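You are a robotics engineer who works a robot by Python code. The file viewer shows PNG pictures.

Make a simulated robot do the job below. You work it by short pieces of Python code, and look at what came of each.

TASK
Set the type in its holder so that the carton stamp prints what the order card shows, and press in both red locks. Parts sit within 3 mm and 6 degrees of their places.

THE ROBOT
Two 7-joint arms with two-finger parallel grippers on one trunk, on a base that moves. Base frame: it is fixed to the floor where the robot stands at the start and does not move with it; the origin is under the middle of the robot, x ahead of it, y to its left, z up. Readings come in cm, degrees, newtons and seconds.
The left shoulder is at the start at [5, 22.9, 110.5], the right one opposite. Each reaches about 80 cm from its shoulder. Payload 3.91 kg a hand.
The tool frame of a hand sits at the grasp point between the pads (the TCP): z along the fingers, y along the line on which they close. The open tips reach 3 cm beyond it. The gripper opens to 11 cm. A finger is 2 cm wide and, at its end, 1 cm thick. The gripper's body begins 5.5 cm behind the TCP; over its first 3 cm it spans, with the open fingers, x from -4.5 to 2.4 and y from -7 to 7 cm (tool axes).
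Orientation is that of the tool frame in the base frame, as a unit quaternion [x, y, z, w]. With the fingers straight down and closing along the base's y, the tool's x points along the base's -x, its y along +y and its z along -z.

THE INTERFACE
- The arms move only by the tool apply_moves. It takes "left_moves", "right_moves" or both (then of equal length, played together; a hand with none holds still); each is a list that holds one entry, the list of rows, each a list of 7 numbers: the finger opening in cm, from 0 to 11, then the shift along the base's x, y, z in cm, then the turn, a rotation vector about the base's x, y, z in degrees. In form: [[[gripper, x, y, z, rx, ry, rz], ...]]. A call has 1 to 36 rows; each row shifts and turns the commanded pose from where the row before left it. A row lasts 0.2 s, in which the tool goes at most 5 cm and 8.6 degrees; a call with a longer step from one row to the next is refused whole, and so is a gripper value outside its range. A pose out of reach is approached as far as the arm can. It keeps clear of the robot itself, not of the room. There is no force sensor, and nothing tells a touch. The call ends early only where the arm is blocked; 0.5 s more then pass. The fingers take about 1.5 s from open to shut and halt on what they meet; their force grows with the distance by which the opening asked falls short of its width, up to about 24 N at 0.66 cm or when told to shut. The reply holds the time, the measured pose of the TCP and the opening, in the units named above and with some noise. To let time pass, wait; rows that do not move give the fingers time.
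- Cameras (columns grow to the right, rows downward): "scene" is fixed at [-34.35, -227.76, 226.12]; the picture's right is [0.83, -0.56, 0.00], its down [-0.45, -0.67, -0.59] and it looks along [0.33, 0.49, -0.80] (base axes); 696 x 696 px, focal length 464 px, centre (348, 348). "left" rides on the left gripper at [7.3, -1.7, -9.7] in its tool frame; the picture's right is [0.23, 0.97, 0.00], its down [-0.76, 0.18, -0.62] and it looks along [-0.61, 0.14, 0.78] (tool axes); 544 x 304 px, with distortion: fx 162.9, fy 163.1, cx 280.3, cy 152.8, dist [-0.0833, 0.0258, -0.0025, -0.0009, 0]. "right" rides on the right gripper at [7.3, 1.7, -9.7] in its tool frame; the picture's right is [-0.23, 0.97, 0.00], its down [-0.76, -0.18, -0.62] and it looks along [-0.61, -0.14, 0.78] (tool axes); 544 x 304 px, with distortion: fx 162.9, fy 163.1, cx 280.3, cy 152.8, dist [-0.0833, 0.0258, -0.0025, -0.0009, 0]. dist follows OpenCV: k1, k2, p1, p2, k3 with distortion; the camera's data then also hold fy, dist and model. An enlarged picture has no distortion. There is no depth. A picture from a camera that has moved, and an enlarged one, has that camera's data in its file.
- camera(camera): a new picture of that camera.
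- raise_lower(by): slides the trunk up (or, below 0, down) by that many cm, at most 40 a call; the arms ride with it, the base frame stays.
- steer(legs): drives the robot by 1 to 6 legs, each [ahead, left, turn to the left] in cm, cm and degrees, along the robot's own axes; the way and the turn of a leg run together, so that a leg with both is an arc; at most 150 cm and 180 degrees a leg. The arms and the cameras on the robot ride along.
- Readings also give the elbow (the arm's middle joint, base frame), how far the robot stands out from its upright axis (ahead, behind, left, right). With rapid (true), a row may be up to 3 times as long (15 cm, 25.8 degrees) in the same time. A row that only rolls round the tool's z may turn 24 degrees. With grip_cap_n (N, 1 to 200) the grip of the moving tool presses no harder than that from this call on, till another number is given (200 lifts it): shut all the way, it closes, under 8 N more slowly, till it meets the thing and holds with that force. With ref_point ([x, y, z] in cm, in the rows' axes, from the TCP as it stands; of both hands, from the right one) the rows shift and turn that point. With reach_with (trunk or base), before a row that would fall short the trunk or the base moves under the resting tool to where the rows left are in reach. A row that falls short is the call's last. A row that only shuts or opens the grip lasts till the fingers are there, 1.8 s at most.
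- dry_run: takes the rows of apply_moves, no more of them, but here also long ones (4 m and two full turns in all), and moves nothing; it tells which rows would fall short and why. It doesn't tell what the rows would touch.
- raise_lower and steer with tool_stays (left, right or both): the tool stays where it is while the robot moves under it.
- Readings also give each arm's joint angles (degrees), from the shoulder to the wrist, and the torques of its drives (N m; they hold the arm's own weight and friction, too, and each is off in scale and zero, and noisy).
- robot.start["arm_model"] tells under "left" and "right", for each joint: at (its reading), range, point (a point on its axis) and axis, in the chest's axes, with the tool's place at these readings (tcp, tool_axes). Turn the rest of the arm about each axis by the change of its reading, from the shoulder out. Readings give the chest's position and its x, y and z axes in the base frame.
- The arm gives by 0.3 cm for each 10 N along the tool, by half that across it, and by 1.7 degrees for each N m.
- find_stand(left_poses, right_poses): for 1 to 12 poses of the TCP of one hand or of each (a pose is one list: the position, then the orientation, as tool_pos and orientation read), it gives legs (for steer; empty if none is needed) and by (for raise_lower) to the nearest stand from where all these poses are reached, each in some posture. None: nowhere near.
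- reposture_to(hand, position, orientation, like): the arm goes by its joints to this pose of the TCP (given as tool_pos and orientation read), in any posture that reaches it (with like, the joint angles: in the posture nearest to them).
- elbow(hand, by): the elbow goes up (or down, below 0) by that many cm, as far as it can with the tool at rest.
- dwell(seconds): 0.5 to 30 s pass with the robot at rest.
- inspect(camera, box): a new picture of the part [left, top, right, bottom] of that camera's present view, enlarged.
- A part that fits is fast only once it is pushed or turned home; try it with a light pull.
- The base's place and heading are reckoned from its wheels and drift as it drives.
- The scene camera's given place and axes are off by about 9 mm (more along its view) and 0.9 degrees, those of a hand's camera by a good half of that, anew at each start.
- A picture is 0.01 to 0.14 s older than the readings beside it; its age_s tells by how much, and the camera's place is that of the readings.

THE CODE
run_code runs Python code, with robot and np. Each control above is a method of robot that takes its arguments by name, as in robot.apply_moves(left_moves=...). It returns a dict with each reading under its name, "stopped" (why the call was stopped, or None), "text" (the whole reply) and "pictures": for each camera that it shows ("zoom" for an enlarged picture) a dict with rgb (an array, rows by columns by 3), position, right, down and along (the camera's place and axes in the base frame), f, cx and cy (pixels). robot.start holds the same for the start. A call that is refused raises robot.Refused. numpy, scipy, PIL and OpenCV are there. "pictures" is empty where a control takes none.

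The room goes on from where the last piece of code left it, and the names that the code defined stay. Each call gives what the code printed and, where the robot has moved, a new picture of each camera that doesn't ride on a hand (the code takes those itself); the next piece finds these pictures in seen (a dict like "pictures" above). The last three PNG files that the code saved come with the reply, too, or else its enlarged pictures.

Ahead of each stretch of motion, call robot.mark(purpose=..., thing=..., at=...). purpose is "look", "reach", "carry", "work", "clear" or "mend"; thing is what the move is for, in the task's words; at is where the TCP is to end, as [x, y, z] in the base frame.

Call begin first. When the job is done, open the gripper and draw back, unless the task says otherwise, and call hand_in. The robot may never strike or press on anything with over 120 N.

Request:
begin()

```text
The code runs in /workdir/runs/start0.
time_s: 0.0
left_tool_pos: [41.57, 2.94, 112.15]
left_orientation: [0.0, 1.0, -0.001, 0.0]
left_grip_width: 11.01
left_joint angles: [117.2, 17.9, -86.9, 88.4, -64.0, 101.5, -106.0]
left_joint torques: [12.44, 0.7, 6.12, -2.99, 0.01, 0.07, -0.03]
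left_elbow: [31.73, 30.33, 124.34]
right_tool_pos: [30.76, -28.07, 102.59]
right_orientation: [0.001, 1.0, 0.001, 0.0]
right_grip_width: 11.01
right_joint angles: [-7.1, 125.7, 19.4, 131.9, -56.3, 74.1, -134.5]
right_joint torques: [5.64, 5.87, 3.77, -3.14, -0.04, 0.02, 0.01]
right_elbow: [9.24, -47.7, 128.87]
trunk travel left (down, up): [-32.5, 17.8]
robot x, y, heading: [0.05, 0.27, -0.2]
stands out: [46.1, 29.5, 36.4, 55.1]
chest position: [-0.04, 0.04, 110.5]
chest axes: [[1.0, 0.0, 0.0], [0.0, 1.0, 0.0], [0.0, 0.0, 1.0]]
at 0 s; pictures: scene
```

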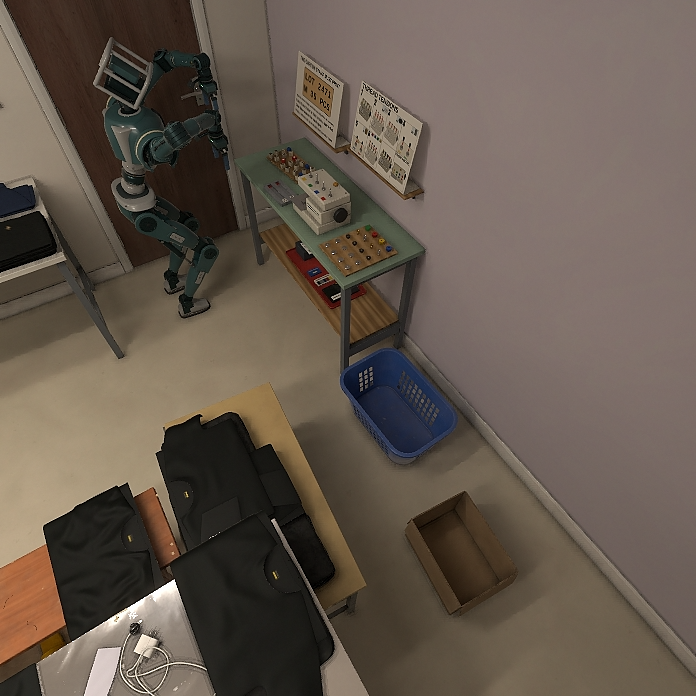

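```python
from PIL import Image
import cv2
print(robot.start.keys())
print(robot.start['arm_model'])
def save(p,n,s=1):
    im=Image.fromarray(p['rgb'].astype(np.uint8))
    if s!=1: im=im.resize((int(im.width*s),int(im.height*s)),Image.LANCZOS)
    im.save(n)
r=robot.inspect(camera='scene',box=[230,120,360,250]); Z1=r['pictures']['zoom']; save(Z1,'a.png'); print({k:v for k,v in Z1.items() if k!='rgb'},Z1['rgb'].shape)
r=robot.inspect(camera='scene',box=[275,45,385,155]); Z2=r['pictures']['zoom']; save(Z2,'b.png')
r=robot.camera(camera='left'); L0=r['pictures']['left']; save(L0,'c.png',2);print({k:v for k,v in L0.items() if k!='rgb'})
```

```text
dict_keys(['stopped', 'text', 'time_s', 'left_tool_pos', 'left_orientation', 'left_grip_width', 'left_joint angles', 'left_joint torques', 'left_elbow', 'right_tool_pos', 'right_orientation', 'right_grip_width', 'right_joint angles', 'right_joint torques', 'right_elbow', 'trunk travel left (down, up)', 'robot x, y, heading', 'stands out', 'chest position', 'chest axes', 'pictures', 'arm_model'])
{'left': {'at': [117.23, 17.93, -86.92, 88.41, -63.98, 101.52, -106.04], 'range': [[-66.0, 170.0], [-23.0, 147.0], [-147.0, 147.0], [2.0, 144.0], [-164.0, 164.0], [-115.0, 115.0], [-172.0, 172.0]], 'point': [[5.0, 16.46, 0.0], [5.0, 22.9, 0.0], [12.87, 25.76, 4.05], [31.72, 30.54, 13.87], [36.01, 22.18, 16.66], [41.57, 2.98, 20.75], [41.57, 2.98, 15.25]], 'axis': [[0.0, -1.0, 0.0], [-0.4576, 0.0, 0.8892], [-0.846, -0.3079, -0.4354], [0.4716, -0.0511, -0.8803], [-0.2722, 0.9411, -0.2005], [0.9606, 0.2779, 0.0002], [-0.0004, 0.0008, 1.0]], 'slides': [False, False, False, False, False, False, False], 'tcp': [41.57, 2.97, 1.75], 'tool_axes': [[-1.0, -0.0017, -0.0004], [-0.0017, 1.0, -0.0008], [0.0004, -0.0008, -1.0]]}, 'right': {'at': [-7.09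, 125.73, 19.45, 131.87, -56.33, 74.08, -134.48], 'range': [[-66.0, 170.0], [-23.0, 147.0], [-147.0, 147.0], [2.0, 144.0], [-164.0, 164.0], [-115.0, 115.0], [-172.0, 172.0]], 'point': [[5.0, -16.46, 0.0], [5.0, -22.9, 0.0], [5.67, -30.45, 5.39], [9.17, -47.68, 18.27], [17.04, -42.04, 16.7], [30.78, -28.03, 11.12], [30.78, -28.02, 5.62]], 'axis': [[0.0, -1.0, 0.0], [-0.9923, 0.0, 0.1235], [0.0721, -0.8118, 0.5794], [-0.2359, 0.5506, 0.8008], [0.6735, 0.6866, -0.2737], [-0.7138, 0.7004, 0.0006], [0.0, 0.0008, -1.0]], 'slides': [False, False, False, False, False, False, False], 'tcp': [30.78, -28.01, -7.88], 'tool_axes': [[-1.0, -0.0004, 0.0], [-0.0004, 1.0, 0.0008], [0.0, 0.0008, -1.0]]}}
{'position': array([ -34.35, -227.76,  226.12]), 'right': array([ 0.8306, -0.5569,  0.    ]), 'down': array([-0.4478, -0.6678, -0.5945]), 'along': array([ 0.3311,  0.4938, -0.8041]), 'f': 2484.9, 'cx': 631.8, 'cy': 1220.7, 'age_s': 0.049} (696, 696, 3)
{'position': array([ 34.21,   1.09, 121.88]), 'right': array([-0.2301,  0.9732, -0.0018]), 'down': array([0.7605, 0.181 , 0.6236]), 'along': array([ 0.6072,  0.1421, -0.7817]), 'f': 162.9, 'cx': 280.3, 'cy': 152.8, 'fy': 163.1, 'dist': array([-0.0833,  0.0258, -0.0025, -0.0009,  0.    ]), 'model': 'radial', 'age_s': 0.046}
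at 0 s; pictures: a.png, b.png, c.png
```

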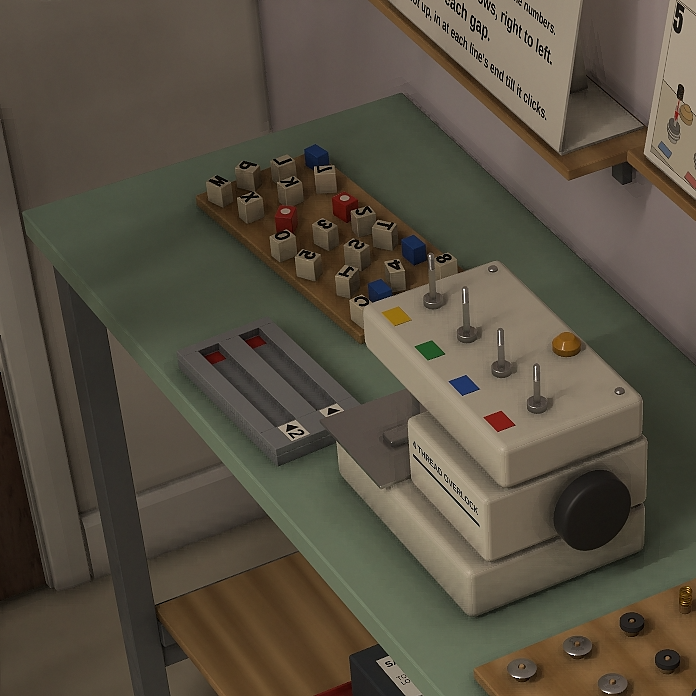

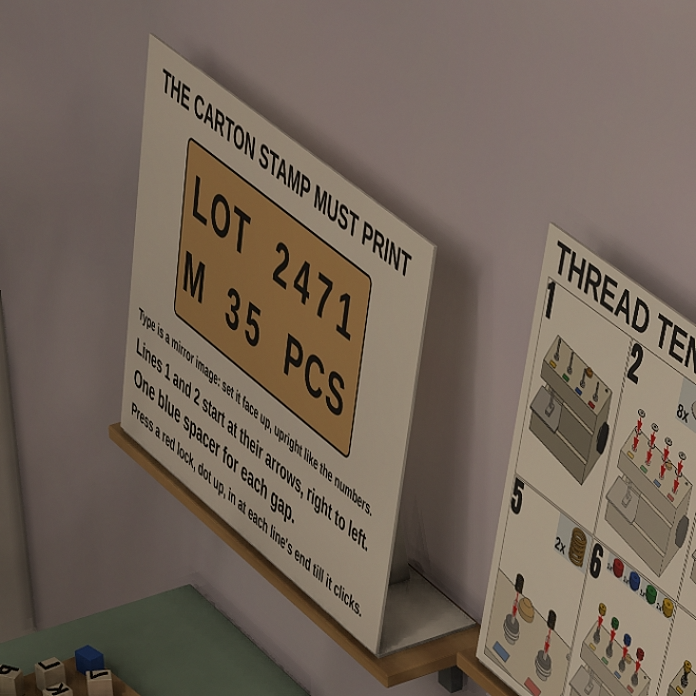

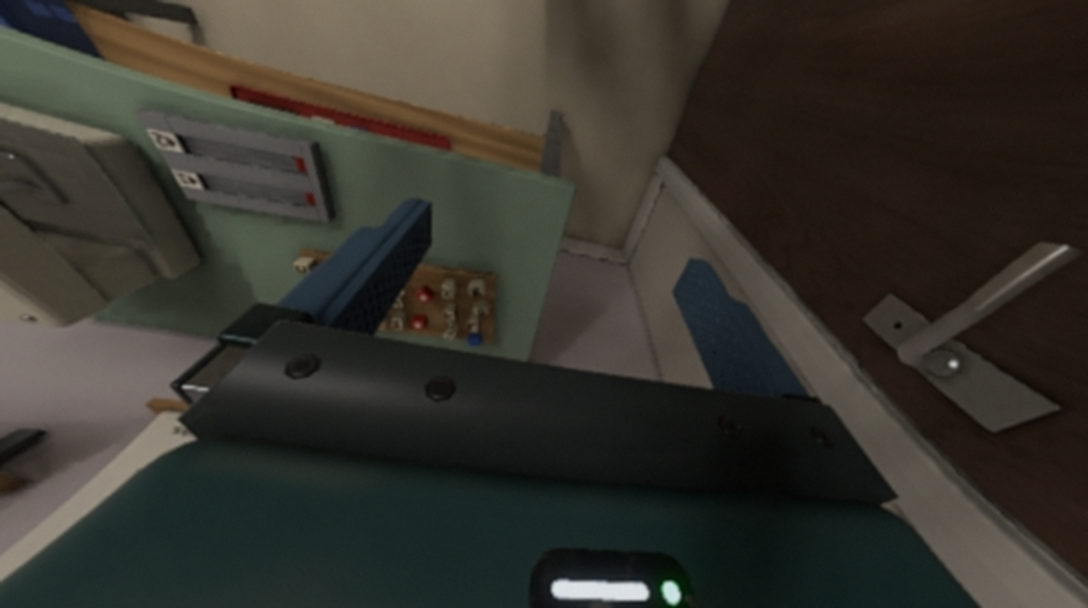

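```python
r=robot.inspect(camera='scene',box=[262,142,322,202]); Z3=r['pictures']['zoom']; save(Z3,'a.png',1.5); print({k:v for k,v in Z3.items() if k!='rgb'},Z3['rgb'].shape)
r=robot.inspect(camera='scene',box=[255,165,305,215]); Z4=r['pictures']['zoom']; save(Z4,'b.png',1.5)
r=robot.camera(camera='right'); R0=r['pictures']['right']; save(R0,'c.png',2);print({k:v for k,v in R0.items() if k!='rgb'})
```

```text
{'position': array([ -34.35, -227.76,  226.12]), 'right': array([ 0.8306, -0.5569,  0.    ]), 'down': array([-0.4478, -0.6678, -0.5945]), 'along': array([ 0.3311,  0.4938, -0.8041]), 'f': 5384.0, 'cx': 997.6, 'cy': 2389.6, 'age_s': 0.049} (696, 696, 3)
{'position': array([ 23.54, -26.3 , 112.26]), 'right': array([0.2277, 0.9737, 0.0013]), 'down': array([ 0.7605, -0.1787,  0.6243]), 'along': array([ 0.6081, -0.1411, -0.7812]), 'f': 162.9, 'cx': 280.3, 'cy': 152.8, 'fy': 163.1, 'dist': array([-0.0833,  0.0258, -0.0025, -0.0009,  0.    ]), 'model': 'radial', 'age_s': 0.043}
at 0 s; pictures: a.png, b.png, c.png
```

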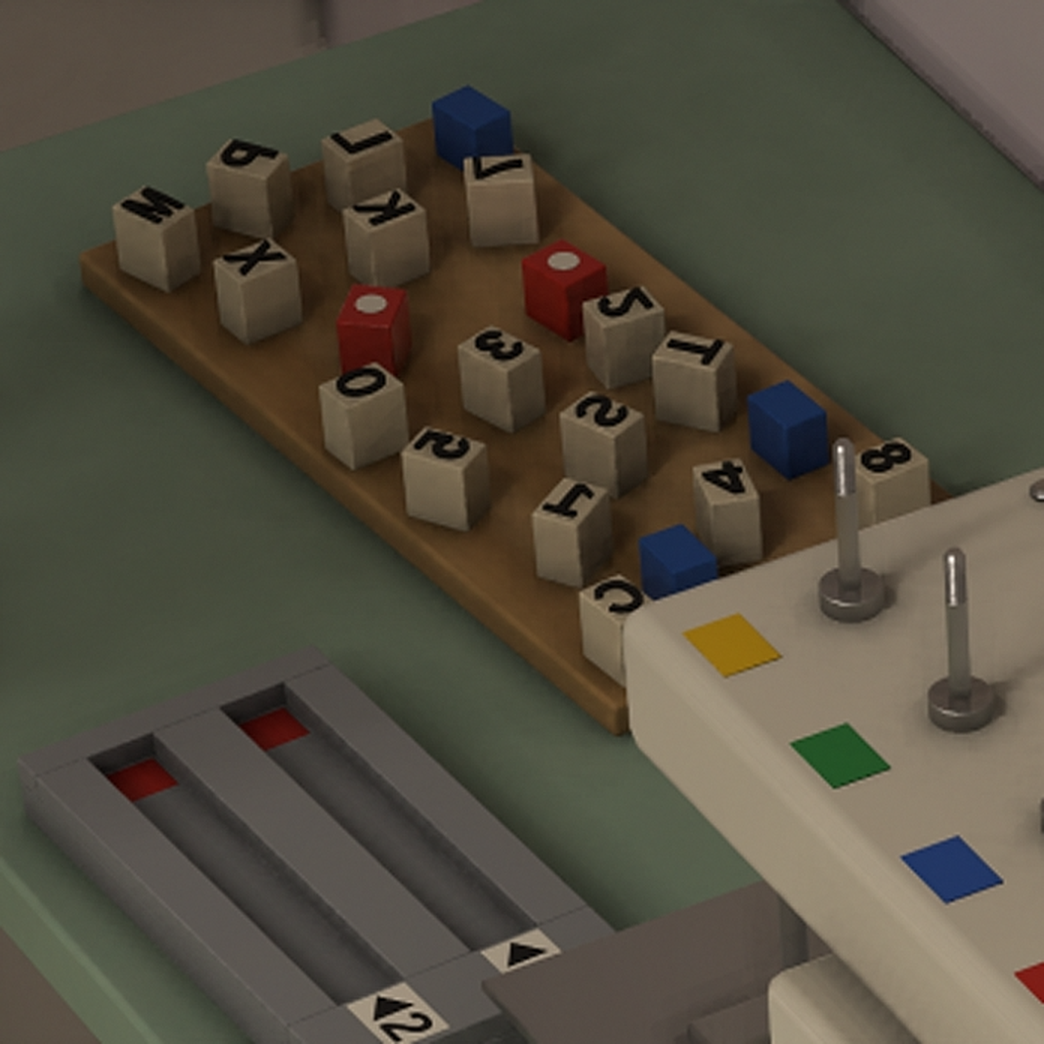

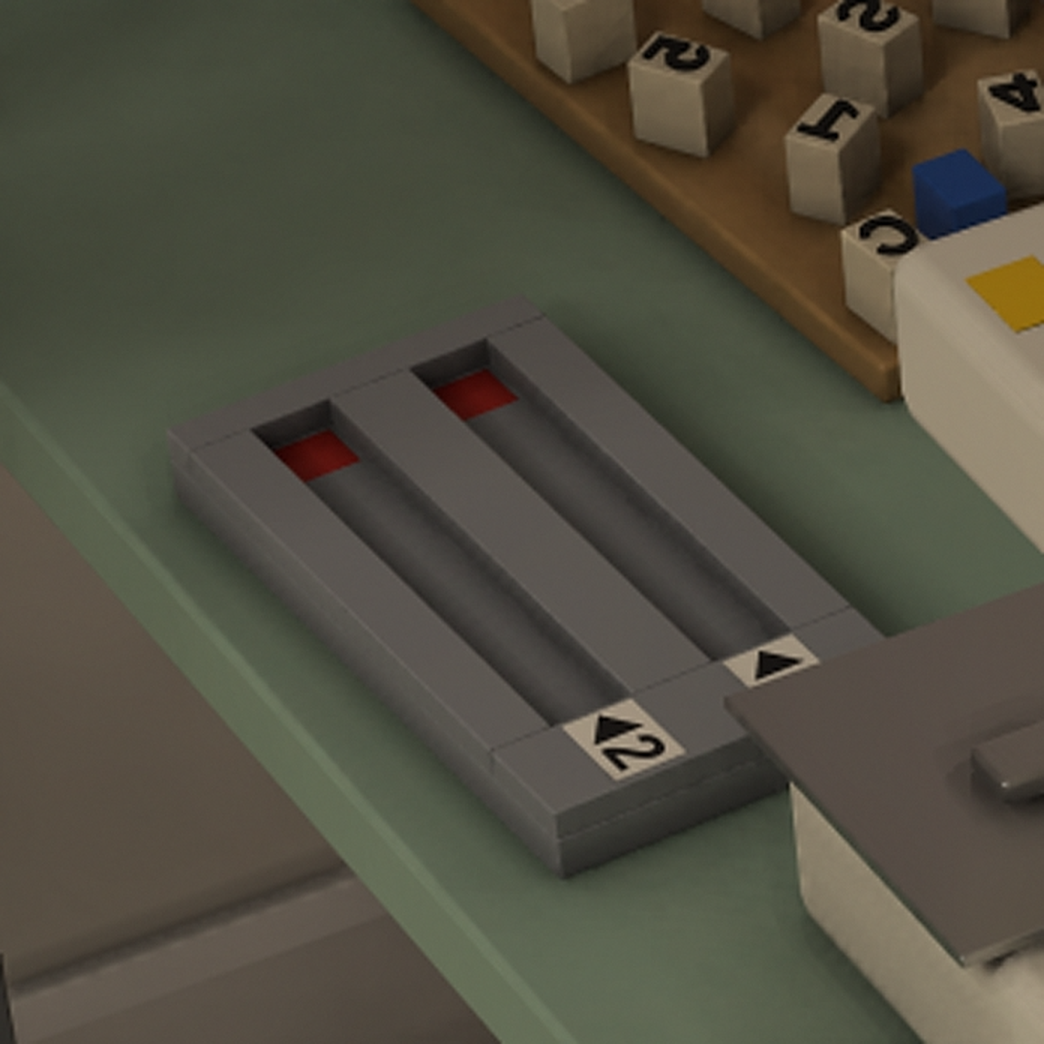

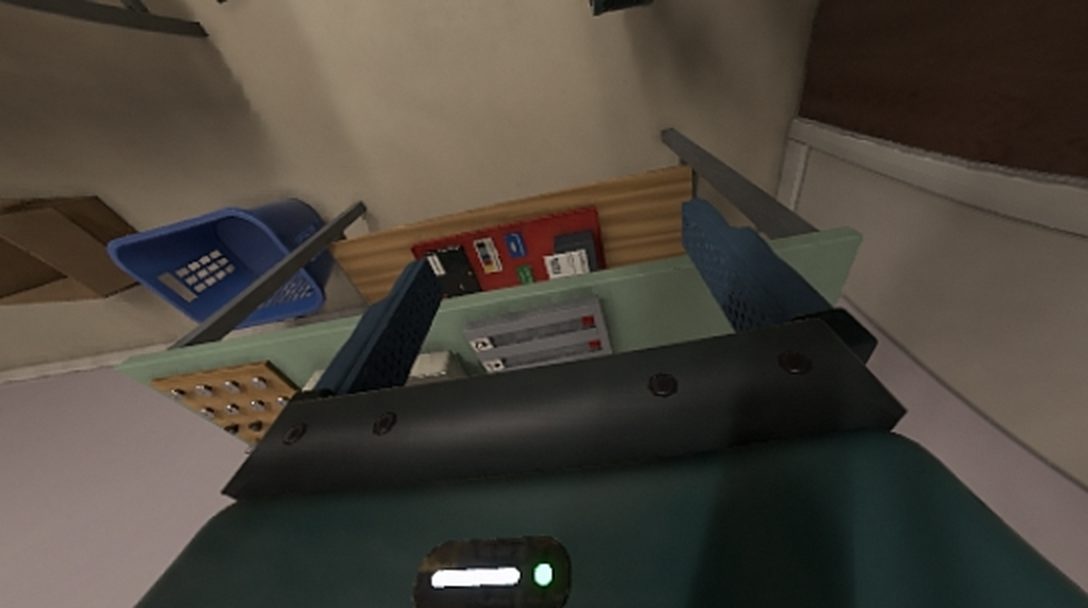

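```python
def info(p): return {k:(np.round(v,4).tolist() if hasattr(v,'shape') else v) for k,v in p.items() if k!='rgb'}, p['rgb'].shape
r=robot.inspect(camera='left',box=[60,40,180,125]); ZL1=r['pictures']['zoom']; save(ZL1,'a.png',2); print(info(ZL1))
r=robot.inspect(camera='left',box=[140,110,260,185]); ZL2=r['pictures']['zoom']; save(ZL2,'b.png',2); print(info(ZL2))
r=robot.inspect(camera='right',box=[220,135,320,195]); ZR1=r['pictures']['zoom']; save(ZR1,'c.png',2); print(info(ZR1))
```

```text
({'position': [34.21, 1.09, 121.88], 'right': [-0.2301, 0.9732, -0.0018], 'down': [0.7605, 0.181, 0.6236], 'along': [0.6072, 0.1421, -0.7817], 'f': 550.7, 'cx': 841.1, 'cy': 403.2, 'age_s': 0.046}, (307, 544, 3))
({'position': [34.21, 1.09, 121.88], 'right': [-0.2301, 0.9732, -0.0018], 'down': [0.7605, 0.181, 0.6236], 'along': [0.6072, 0.1421, -0.7817], 'f': 633.7, 'cx': 599.2, 'cy': 173.8, 'age_s': 0.046}, (307, 544, 3))
({'position': [23.54, -26.3, 112.26], 'right': [0.2277, 0.9737, 0.0013], 'down': [0.7605, -0.1787, 0.6243], 'along': [0.6081, -0.1411, -0.7812], 'f': 823.5, 'cx': 325.3, 'cy': 90.2, 'age_s': 0.043}, (307, 544, 3))
at 0 s; pictures: a.png, b.png, c.png
```

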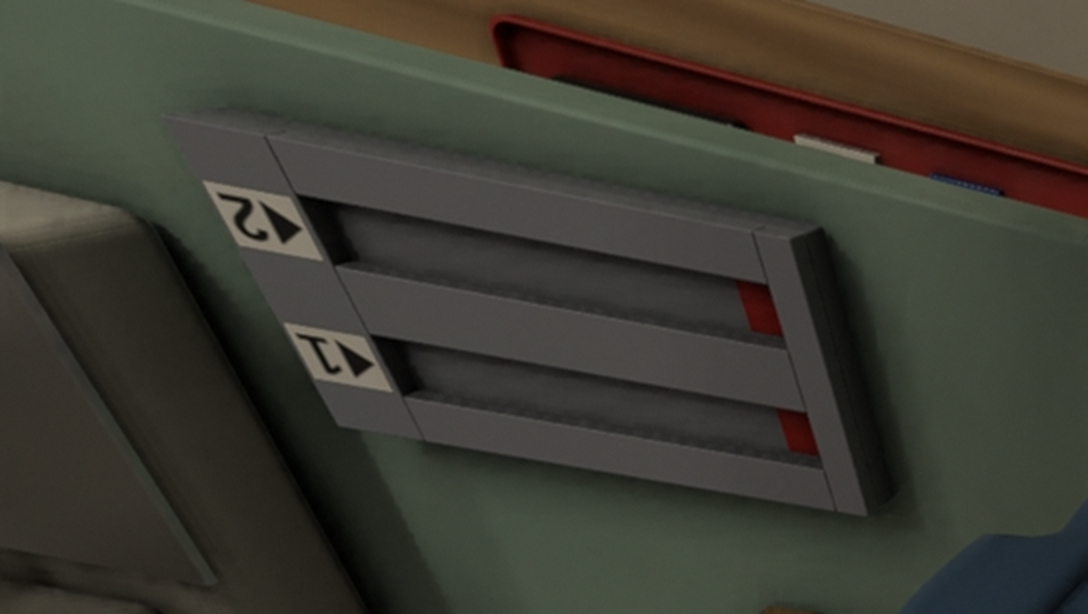

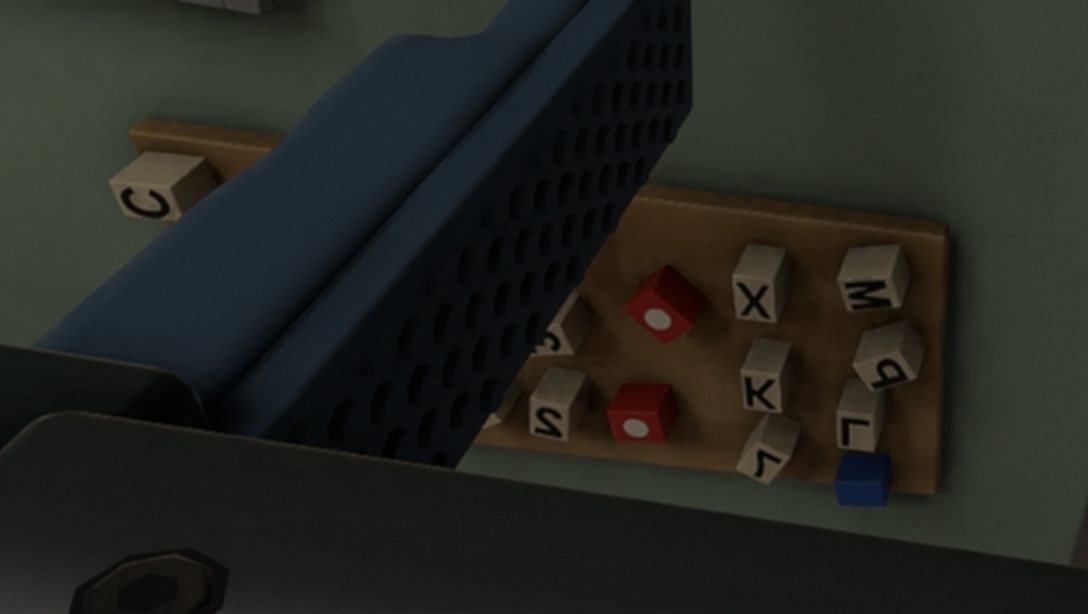

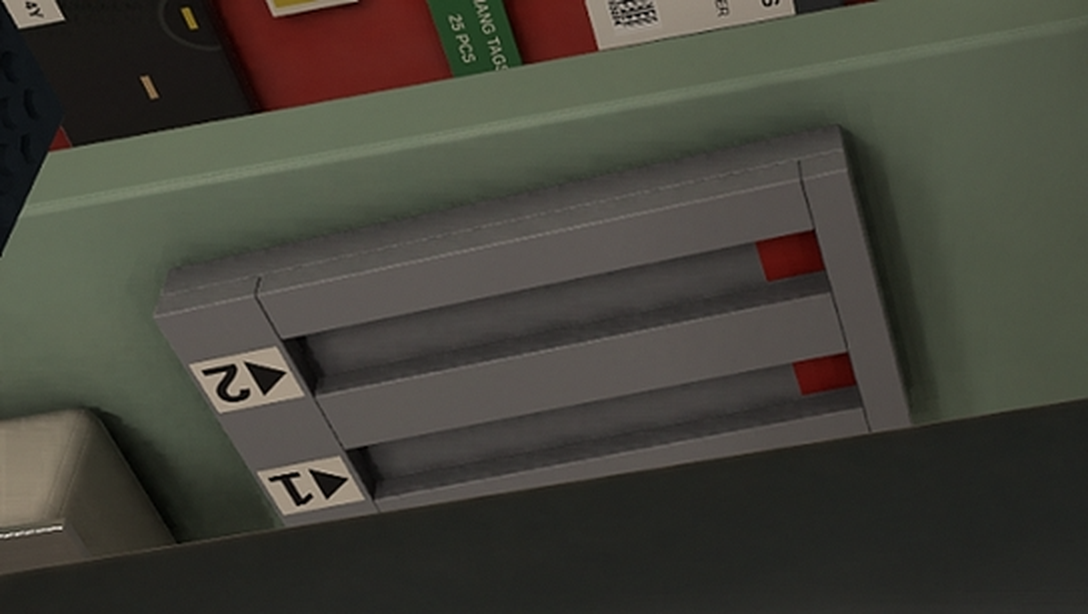

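```python
from scipy.spatial.transform import Rotation as Rot
from scipy.optimize import least_squares
def ray(p,u,v,s=1):
    u=(u+0.5)/s-0.5; v=(v+0.5)/s-0.5
    if 'dist' in p:
        K=np.array([[p['f'],0,p['cx']],[0,p['fy'],p['cy']],[0,0,1]])
        x,y=cv2.undistortPoints(np.array([[[u,v]]],float),K,np.array(p['dist']))[0,0]
    else:
        x=(u-p['cx'])/p['f']; y=(v-p['cy'])/p['f']
    d=x*np.array(p['right'])+y*np.array(p['down'])+np.array(p['along'])
    return np.array(p['position'],float), d/np.linalg.norm(d)
def tri(rays):
    A=np.zeros((3,3));b=np.zeros(3)
    for o,d in rays:
        M=np.eye(3)-np.outer(d,d);A+=M;b+=M@o
    X=np.linalg.solve(A,b)
    return X,[round(float(np.linalg.norm(np.cross(X-o,d))),2) for o,d in rays]
def onz(p,u,v,z,s=1):
    o,d=ray(p,u,v,s); return o+d*(z-o[2])/d[2]
names=['2sn','2sf','1sn','1sf','2en','2ef','1en','1ef','ons','one']
pl=[(298,196),(334,265),(371,336),(404,396),(768,283),(787,350),(805,412),(822,469),(163,115),(791,238)]
pr=[(283,339),(315,396),(345,449),(373,498),(814,230),(832,293),(847,353),(862,407),(155,316),(843,149)]
ps=[(550,724),(632,697),(711,659),(790,630),(252,429),(330,400),(410,368),(489,339),(555,816),(168,429)]
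for n,a,b,c in zip(names,pl,pr,ps):
    X,e=tri([ray(ZL1,*a,2),ray(ZR1,*b,2)]); X2,e2=tri([ray(ZL1,*a,2),ray(ZR1,*b,2),ray(Z4,*c,1.5)])
    print(n,X.round(2),e,X2.round(2),e2)
```

```text
2sn [ 52.04 -43.3   79.62] [0.01, 0.01] [ 50.43 -41.84  81.25] [0.95, 0.54, 0.95]
2sf [ 54.22 -43.15  79.72] [0.04, 0.04] [ 52.65 -41.84  81.16] [0.89, 0.53, 0.92]
1sn [ 56.71 -43.19  79.55] [0.0, 0.0] [ 54.91 -41.72  81.21] [0.95, 0.56, 0.86]
1sf [ 58.95 -43.1   79.53] [0.03, 0.03] [ 57.1  -41.67  81.14] [0.91, 0.57, 0.82]
2en [ 51.35 -28.41  79.72] [0.06, 0.06] [ 49.84 -27.62  81.39] [0.89, 0.71, 0.89]
2ef [ 53.66 -28.32  79.74] [0.03, 0.03] [ 52.06 -27.54  81.38] [0.9, 0.69, 0.88]
1en [ 56.   -28.28  79.7 ] [0.03, 0.03] [ 54.31 -27.49  81.38] [0.89, 0.71, 0.81]
1ef [ 58.29 -28.21  79.66] [0.02, 0.02] [ 56.54 -27.43  81.33] [0.87, 0.69, 0.75]
ons [ 50.33 -46.29  79.71] [0.03, 0.03] [ 48.89 -44.86  81.13] [0.89, 0.5, 0.99]
one [ 49.57 -27.39  79.21] [0.17, 0.17] [ 48.02 -26.51  81.25] [1.02, 0.76, 0.84]
at 0 s; pictures: none, as the robot has not moved
```

```python
r=robot.inspect(camera='scene',box=[80,30,380,330]); Z5=r['pictures']['zoom']; save(Z5,'a.png',1.5)
r=robot.inspect(camera='left',box=[0,20,130,180]); ZL3=r['pictures']['zoom']; save(ZL3,'b.png',2); print(info(ZL3))
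r=robot.inspect(camera='scene',box=[170,60,260,180]); Z6=r['pictures']['zoom']; save(Z6,'c.png',1.5)
```

```text
({'position': [34.21, 1.09, 121.88], 'right': [-0.2301, 0.9732, -0.0018], 'down': [0.7605, 0.181, 0.6236], 'along': [0.6072, 0.1421, -0.7817], 'f': 293.8, 'cx': 670.7, 'cy': 253.4, 'age_s': 0.046}, (307, 544, 3))
at 0 s; pictures: a.png, b.png, c.png
```

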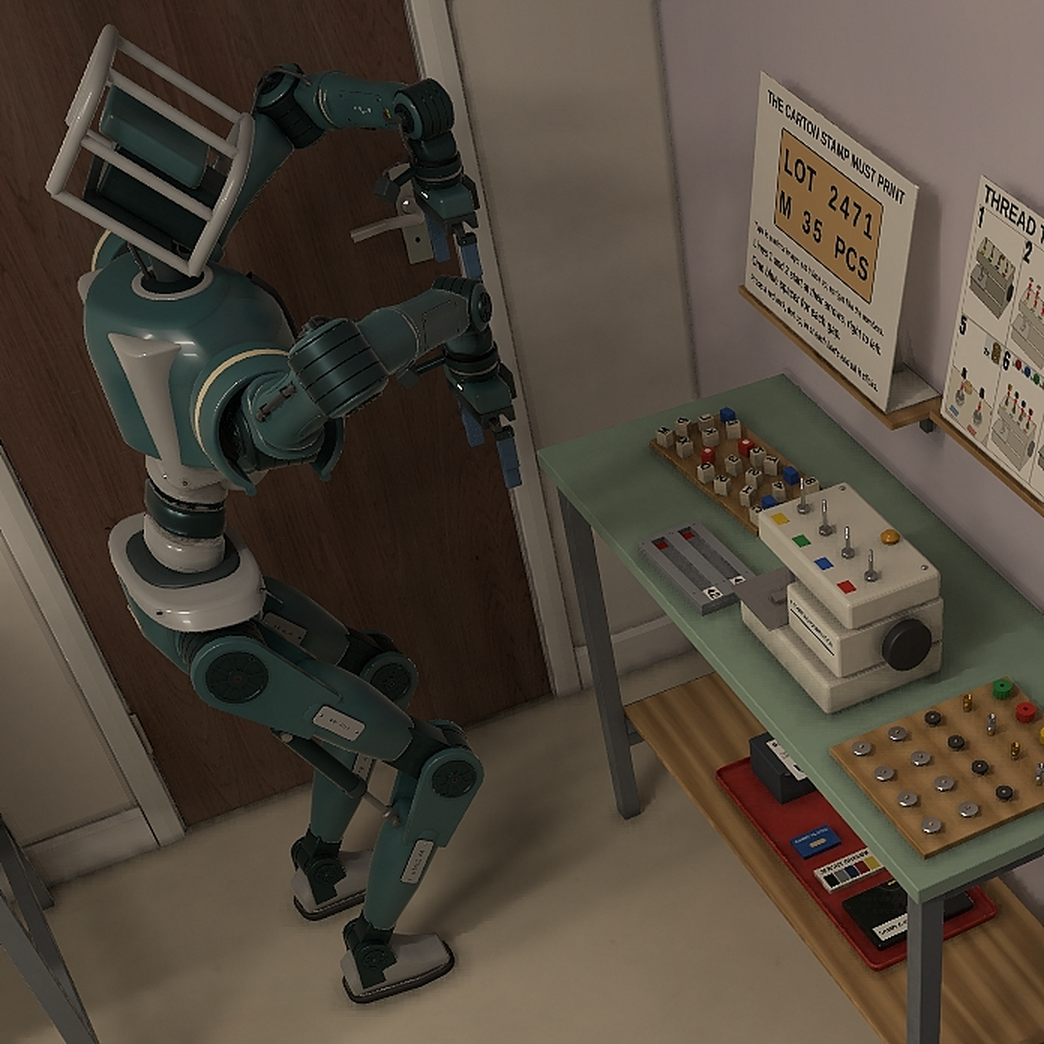

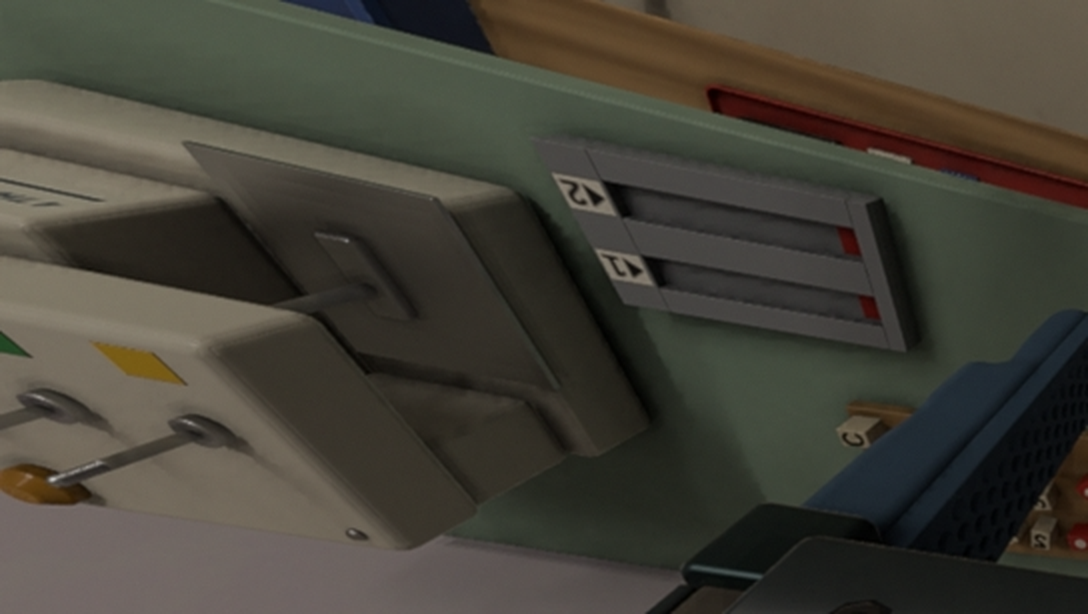

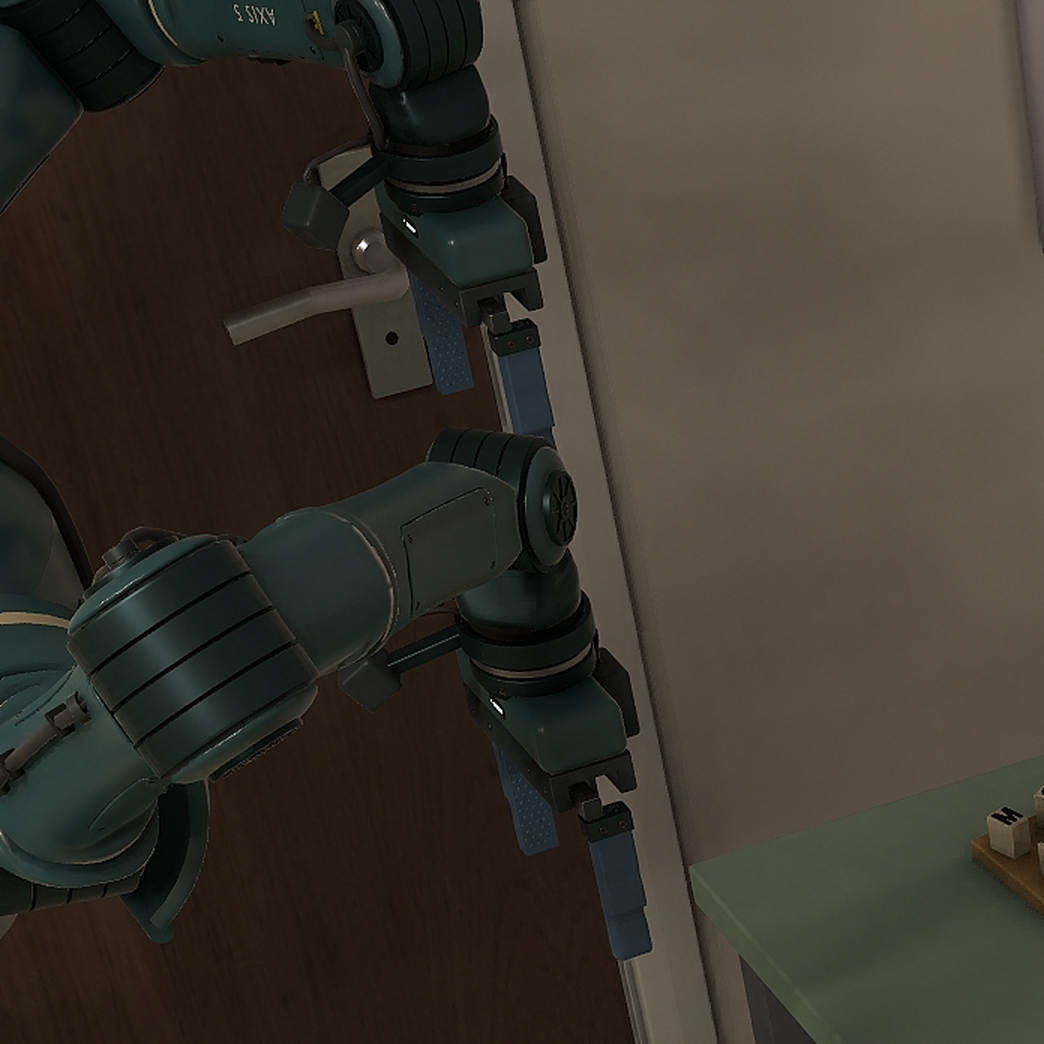

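```python
def corr(p,x):
    q=dict(p); R=Rot.from_rotvec(np.radians(x[3:6])).as_matrix()
    q['position']=np.array(p['position'])+x[:3]
    for k in('right','down','along'): q[k]=R@np.array(p[k])
    return q
def proj(p,X,s=1):
    X=np.asarray(X,float); d=X-np.array(p['position'])
    z=d@np.array(p['along']); x=d@np.array(p['right'])/z; y=d@np.array(p['down'])/z
    if 'dist' in p:
        k1,k2,p1,p2,k3=p['dist']; r2=x*x+y*y; g=1+k1*r2+k2*r2*r2
        x,y=x*g+2*p1*x*y+p2*(r2+2*x*x), y*g+p1*(r2+2*y*y)+2*p2*x*y
    u=p['f']*x+p['cx']; v=p.get('fy',p['f'])*y+p['cy']
    return np.stack([(u+.5)*s-.5,(v+.5)*s-.5],-1)
obs=[]
for n,a,b,c in zip(names,pl,pr,ps):
    obs+= [(n,'L',ZL1,a,2),(n,'R',ZR1,b,2),(n,'S',Z4,c,1.5)]
for n,a,c in [('M',(866,295),(152,205)),('P',(888,375),(250,153)),('L',(856,433),(362,139)),('X',(754,302),(256,258)),('K',(760,393),(384,208)),('7',(765,464),(497,169)),('r1',(657,318),(371,304)),('r2',(635,428),(563,261)),('2',(548,422),(625,304)),('C',(146,202),(618,596))]:
    obs+=[(n,'L',ZL2,a,2),(n,'S',Z3,c,1.5)]
obs+=[('pl1','L',ZL3,(184,143),2),('pl1','S',Z4,(962,960),1.5),('pl2','L',ZL3,(437,199),2),('pl2','S',Z4,(724,697),1.5),
      ('yel','L',ZL3,(139,363),2),('yel','S',Z3,(731,644),1.5),('pin','L',ZL3,(52,481),2),('pin','S',Z3,(843,441),1.5),('scr','L',ZL3,(354,534),2),('scr','S',Z1,(493,268),1)]
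pn=list(dict.fromkeys(o[0] for o in obs))
X0=np.array([tri([ray(o[2],*o[3],o[4]) for o in obs if o[0]==n])[0] for n in pn])
def res(x):
    c={'L':x[0:6],'R':x[6:12],'S':x[12:18]}; P=x[18:].reshape(-1,3); r=[]
    for n,k,p,uv,s in obs: r+=list((proj(corr(p,c[k]),P[pn.index(n)],s)-uv)/2)
    r+=list(c['L']/[.3,.3,.3,.35,.35,.35])+list(c['R']/[.3,.3,.3,.35,.35,.35])+list(c['S']/[.7,.7,.9,.55,.55,.55])
    z=P[:9,2]; r+=list((z-z.mean())/.03)
    z=P[[pn.index(n) for n in 'MPLXK72C'],2]; r+=list((z-z.mean())/.03)
    return np.array(r)
s=least_squares(res,np.r_[np.zeros(18),X0.ravel()],loss='soft_l1')
print(s.x[:18].reshape(3,6).round(2),s.cost)
for n,P in zip(pn,s.x[18:].reshape(-1,3)): print(n,P.round(2))
cS=s.x[12:18]
zt=s.x[18:].reshape(-1,3)[pn.index('M'),2]
for n,uv in dict(O=(362,382),three=(499,346),T=(695,350),S=(602,411),five=(443,445),one=(571,499),four=(724,478),eight=(886,457),b1=(472,105),b2=(788,401),b3=(678,543)).items():
    print(n,onz(corr(Z3,cS),*uv,zt,1.5).round(1))
print('table corner',onz(corr(Z5,cS),537,452,77.8,1.5),onz(corr(Z5,cS),783,374,77.8,1.5),onz(corr(Z5,cS),921,886,77.8,1.5))
print('toe',onz(corr(Z5,cS),452,962,1,1.5),'leg',onz(corr(Z5,cS),625,815,0,1.5))
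o,d=ray(corr(Z5,cS),484,775,1.5)
for y in(-12,-17,-22): print('knee',o+d*(y-o[1])/d[1])
```

```text
[[ 0.02 -0.02 -0.02 -0.08  0.03 -0.28]
 [-0.06  0.07  0.09  0.15  0.02 -0.1 ]
 [ 0.23 -0.29 -0.76 -0.5  -0.98  0.2 ]] 19.511193450612446
2sn [ 51.59 -42.98  80.06]
2sf [ 53.85 -42.96  80.04]
1sn [ 56.16 -42.82  80.06]
1sf [ 58.4  -42.75  80.04]
2en [ 51.1  -28.33  80.04]
2ef [ 53.36 -28.25  80.04]
1en [ 55.67 -28.18  80.05]
1ef [ 57.94 -28.12  80.04]
ons [ 49.99 -46.08  80.03]
one [ 49.3  -27.21  79.93]
M [65.83 -5.14 81.57]
P [69.9  -4.04 81.56]
L [73.41 -5.15 81.56]
X [67.22 -9.48 81.56]
K [72.02 -9.15 81.57]
7 [76.24 -8.95 81.55]
r1 [ 69.2  -13.34  81.3 ]
r2 [ 75.54 -14.46  81.33]
2 [ 75.8  -17.97  81.56]
C [ 67.68 -31.64  81.57]
pl1 [ 53.11 -60.72  83.86]
pl2 [ 53.35 -49.05  83.84]
yel [ 59.63 -53.67  95.09]
pin [ 63.42 -53.72  99.98]
scr [ 70.67 -52.12  95.18]
O [ 66.7 -17.4  81.6]
three [ 71.3 -17.9  81.6]
T [ 76.4 -21.4  81.6]
S [ 72.2 -22.8  81.6]
five [ 67.1 -21.8  81.6]
one [ 69.  -26.4  81.6]
four [ 73.6 -27.9  81.6]
eight [ 78.4 -29.6  81.6]
b1 [77.4 -5.4 81.6]
b2 [ 77.4 -25.4  81.6]
b3 [ 70.6 -30.2  81.6]
table corner [48.19704983  6.05643664 77.8       ] [93.9363541   5.64746828 77.8       ] [  46.99554097 -108.49336686   77.8       ]
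toe [  5.79481636 -15.99345826   1.        ] leg [50.74866421  2.79085987  0.        ]
knee [ 21.55974021 -12.          35.64310763]
knee [ 20.27104826 -17.          40.03363351]
knee [ 18.98235632 -22.          44.4241594 ]
at 0 s; pictures: none, as the robot has not moved
```

```python
Z5c=corr(Z5,cS)
print('door bottom',onz(Z5c,553,695,0,1.5),onz(Z5c,187,832,0,1.5),'skirt',onz(Z5c,590,688,0,1.5))
print('handle',tri([ray(corr(Z6,cS),230,332,1.5),ray(L0,1062,250,2)]))
print('shelf',tri([ray(corr(Z2,cS),112,430,1),ray(L0,150,405,2)]))
o,d=ray(corr(Z2,cS),112,430,1)
for x in (86,88,90,92): print(o+d*(x-o[0])/d[0])
def quat(psi):
    c,s=np.cos(np.radians(psi)),np.sin(np.radians(psi))
    return Rot.from_matrix(np.array([[c,s,0],[s,-c,0],[0,0,-1]]).T).as_quat()
print(quat(180))
poses=[[77.4,-5.4,83]+list(quat(90)),[77.4,-5.4,90]+list(quat(0)),[65.8,-5,83]+list(quat(90)),[52.5,-42,83]+list(quat(90)),[52.5,-29,83]+list(quat(90)),[77.4,-25,83]+list(quat(90))]
print(robot.find_stand(right_poses=poses)['text'])
```

```text
door bottom [ 5.47348922e+01  4.38346959e+01 -2.84217094e-14] [-2.37269622e+01  4.44847934e+01 -2.84217094e-14] skirt [62.38899413 41.72015075  0.        ]
handle (array([ 36.6901906 ,  39.21706134, 101.2912731 ]), [0.28, 0.28])
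shelf (array([ 67.74089389, -28.07666999, 109.56604676]), [3.84, 3.84])
[86.          3.64573738 95.23281721]
[88.          7.50332239 93.06632355]
[90.         11.36090739 90.89982989]
[92.         15.2184924  88.73333623]
[6.123234e-17 1.000000e+00 0.000000e+00 0.000000e+00]
legs: [[15.0, 0.0, 0.0], [0.0, 0.0, 30.0]]
by: 0.0
at 0 s; pictures: scene
```

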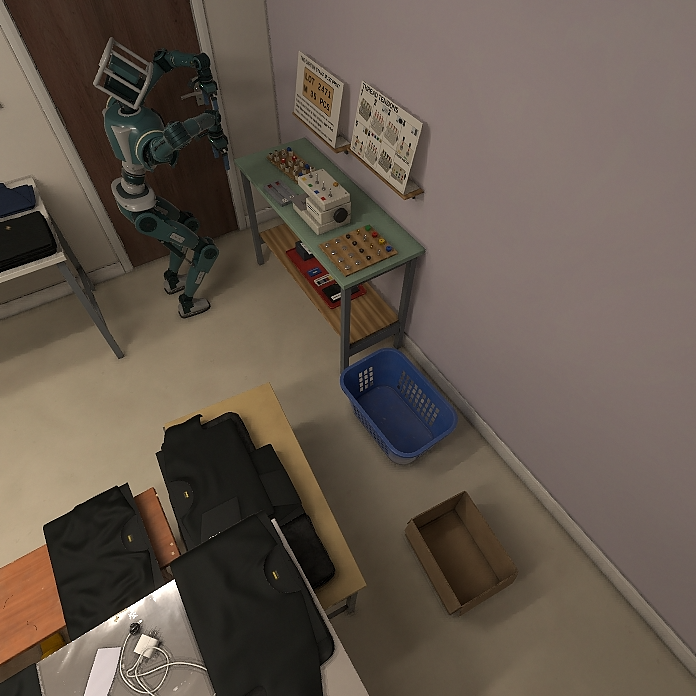

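```python
r=robot.dry_run(left_moves=[[[11,-10,12,0,0,0,0]]],right_moves=[[[11,18,15,-8,0,0,-90]]])
print(r['text'], r.keys())
AM=robot.start['arm_model']
def fk(side,q):
    m=AM[side]; T=np.eye(4); pts=[]
    for i in range(7):
        a=np.array(m['axis'][i]);p=np.array(m['point'][i]); pts.append(T[:3,:3]@p+T[:3,3])
        R=Rot.from_rotvec(a/np.linalg.norm(a)*np.radians(q[i]-m['at'][i])).as_matrix()
        S=np.eye(4);S[:3,:3]=R;S[:3,3]=p-R@p; T=T@S
    return T[:3,:3]@np.array(m['tcp'])+T[:3,3], T[:3,:3]@np.array(m['tool_axes']).T, np.array(pts)
def ik(side,q0,P,R,n=20):
    q=np.array(q0,float); p0,R0,_=fk(side,q); rv=Rot.from_matrix(R@R0.T).as_rotvec()
    for k in range(1,n+1):
        Pk=p0+(P-p0)*k/n; Rk=Rot.from_rotvec(rv*k/n).as_matrix()@R0
        for it in range(4):
            def e(q):
                p,Rr,_=fk(side,q); return np.r_[Pk-p,20*Rot.from_matrix(Rk@Rr.T).as_rotvec()]
            e0=e(q); J=np.array([(e0-e(q+np.eye(7)[i]*.01))/.01 for i in range(7)]).T
            q=q+np.linalg.pinv(J)@e0
    return q,fk(side,q)[2][3]
Rd=lambda psi: Rot.from_quat(quat(psi)).as_matrix()
for P in [(32,15,1.7),(35,18,1.7),(30,12,1.7),(28,10,1.7),(40,18,1.7)]:
    q,el=ik('left',AM['left']['at'],np.array(P),Rd(180)); print(P,q.round(0),el.round(1))
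r=robot.inspect(camera='scene',box=[280,100,380,200]); Z7=r['pictures']['zoom']; save(Z7,'a.png',1.5)
r=robot.inspect(camera='left',box=[40,170,130,240]); ZL4=r['pictures']['zoom']; save(ZL4,'b.png',2)
```

```text
right hand would fall short: row 1 (row 1: joint 1, 2 at its end (1 is at the shoulder); short by 2.3 cm and 8.0 degrees; another posture of the arm reaches the last pose; with reach_with the robot looks for a place from which the rows are in reach) dict_keys(['stopped', 'text', 'right hand would fall short', 'pictures'])
(32, 15, 1.7) [ 121.   44.  -82.  118.  -56.  104. -100.] [25.2 43.  12.3]
(35, 18, 1.7) [ 119.   48.  -84.  114.  -60.  107. -108.] [24.4 44.5 11.2]
(30, 12, 1.7) [122.  39. -81. 119. -54. 101. -94.] [26.3 41.  13.6]
(28, 10, 1.7) [123.  36. -80. 121. -52.  99. -89.] [26.9 39.4 14.6]
(40, 18, 1.7) [ 118.   44.  -86.  103.  -64.  107. -116.] [26.  42.8 11.1]
at 0 s; pictures: scene, a.png, b.png
```

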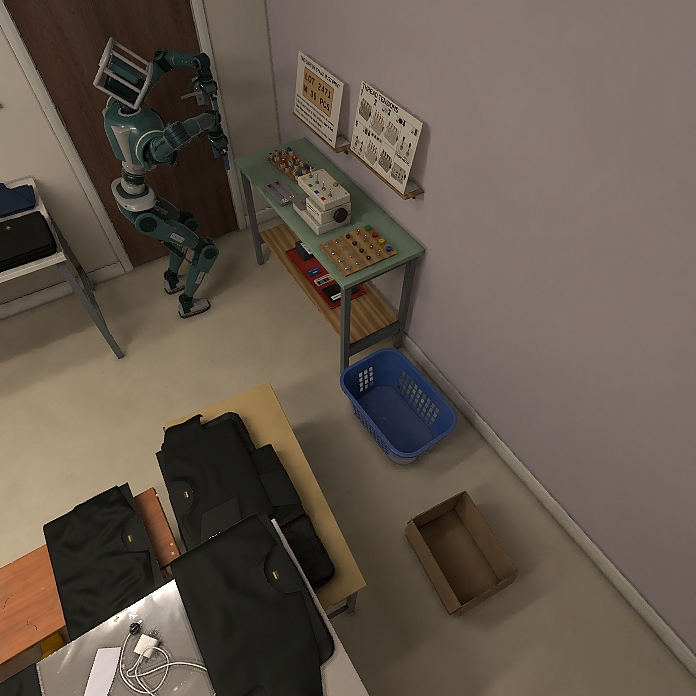

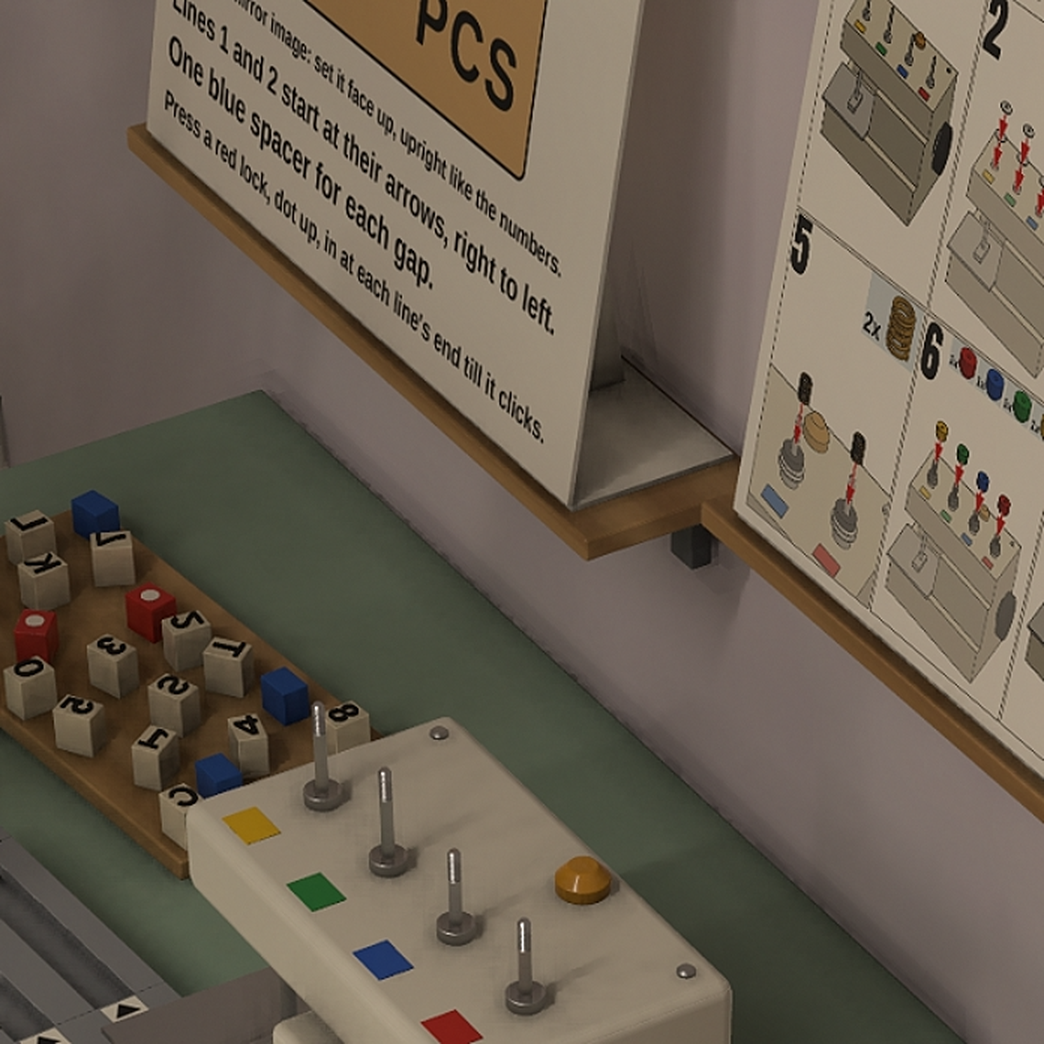

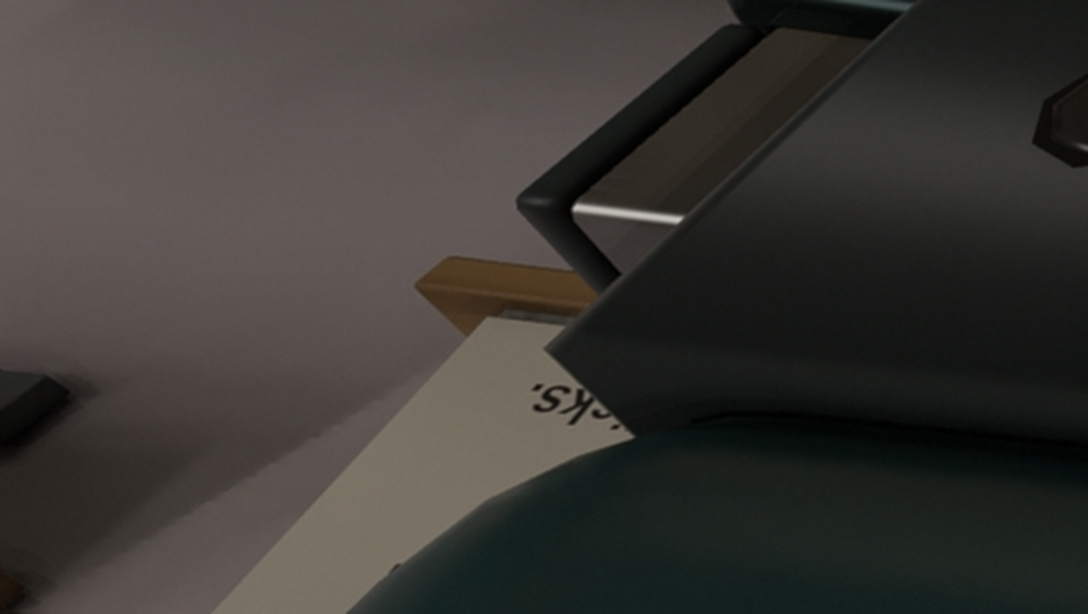

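```python
cL=s.x[0:6]
print('shelf top corner',tri([ray(corr(Z7,cS),586,541,1.5),ray(corr(ZL4,cL),416,285,2)]))
print('shelf bot corner',tri([ray(corr(Z7,cS),586,560,1.5),ray(corr(ZL4,cL),450,257,2)]))
print('card corner',tri([ray(corr(Z7,cS),570,507,1.5),ray(corr(ZL4,cL),486,318,2)]))
for base in [(20,0),(21,-6),(22,-8)]:
  print(base)
  c=np.array([base[0],base[1],110.5])
  q=AM['right']['at']
  for P,psi in [((66,-18,95),180),((73.4,-5,83),90),((57,-42,83),90),((66.7,-17,83),90),((77.4,-5.4,83),90),((52.5,-42,83),90),((52.5,-29,83),90)]:
    q,el=ik('right',q,np.array(P)-c,Rd(psi)); print(P,psi,q.round(0),(el+c).round(1))
```

```text
shelf top corner (array([ 82.82971526, -45.97520384,  97.91448518]), [0.0, 0.0])
shelf bot corner (array([ 82.82972152, -45.9596391 ,  96.91525805]), [0.02, 0.02])
card corner (array([ 83.30796152, -43.8288954 ,  98.44870687]), [0.01, 0.01])
(20, 0)
(66, -18, 95) 180 [ -47.  154.   36.  102.  -53.   58. -134.] [ 46.6 -35.6 128.8]
(73.4, -5, 83) 90 [-67. 187.  25.  70. -28.  48. -53.] [ 54.  -18.2 120.7]
(57, -42, 83) 90 [-39. 140. -11. 110. -49.  29. -81.] [ 41.3 -43.  127.6]
(66.7, -17, 83) 90 [-56. 173.  17.  98. -34.  33. -56.] [ 51.5 -26.  126.4]
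(77.4, -5.4, 83) 90 [-74. 187.  26.  55. -28.  56. -58.] [ 54.9 -18.1 117.4]
(52.5, -42, 83) 90 [-34. 141. -19. 119. -53.  23. -79.] [ 39.7 -42.9 129.2]
(52.5, -29, 83) 90 [-42. 165.  -6. 130. -46.   9. -59.] [ 46.5 -31.  131.4]
(21, -6)
(66, -18, 95) 180 [ -48.  162.   40.  102.  -50.   57. -128.] [ 49.1 -37.5 129.4]
(73.4, -5, 83) 90 [-69. 195.  27.  64. -26.  50. -50.] [ 54.3 -20.1 119.7]
(57, -42, 83) 90 [-41. 151.  -9. 118. -47.  21. -72.] [ 45.1 -44.4 129.5]
(66.7, -17, 83) 90 [-56. 182.  20.  97. -30.  32. -50.] [ 52.6 -27.3 126.5]
(77.4, -5.4, 83) 90 [-76. 195.  26.  49. -26.  59. -55.] [ 55.2 -20.  116.1]
(52.5, -42, 83) 90 [-38. 153. -16. 127. -50.  13. -70.] [ 44.4 -43.3 130.9]
(52.5, -29, 83) 90 [-43. 177.   1. 133. -39.   5. -53.] [ 48.6 -30.4 131.8]
(22, -8)
(66, -18, 95) 180 [ -47.  164.   41.  103.  -49.   56. -125.] [ 50.2 -38.2 129.8]
(73.4, -5, 83) 90 [-68. 197.  27.  64. -25.  50. -48.] [ 54.9 -20.7 119.7]
(57, -42, 83) 90 [-41. 155.  -9. 122. -46.  17. -69.] [ 46.9 -44.4 130.2]
(66.7, -17, 83) 90 [-55. 185.  21.  98. -29.  31. -48.] [ 53.3 -27.6 126.7]
(77.4, -5.4, 83) 90 [-75. 197.  26.  49. -25.  58. -53.] [ 55.8 -20.8 116.2]
(52.5, -42, 83) 90 [-39. 158. -15. 131. -49.   9. -67.] [ 46.5 -42.9 131.5]
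(52.5, -29, 83) 90 [-43. 181.   4. 135. -36.   2. -50.] [ 49.5 -30.  131.9]
at 0 s; pictures: none, as the robot has not moved
```

```python
def ortho(p,z,xr,yr,ppc=30,gain=1.0):
    # top view: up=+x, right=-y
    xs=np.arange(xr[1],xr[0],-1/ppc); ys=np.arange(yr[1],yr[0],-1/ppc)
    Y,X=np.meshgrid(ys,xs); P=np.stack([X,Y,np.full_like(X,z)],-1)
    uv=proj(p,P).astype(np.float32)
    im=cv2.remap(p['rgb'].astype(np.uint8),uv[...,0],uv[...,1],cv2.INTER_CUBIC)
    return np.clip(im*gain,0,255).astype(np.uint8)
im=ortho(corr(Z3,cS),81.56,(63,81),(-35,-1),40,1.6)
Image.fromarray(im).save('a.png')
im=ortho(corr(ZL2,cL),81.56,(63,81),(-35,-1),40,2.2)
Image.fromarray(im).save('b.png')
```

```text
at 0 s; pictures: a.png, b.png
```

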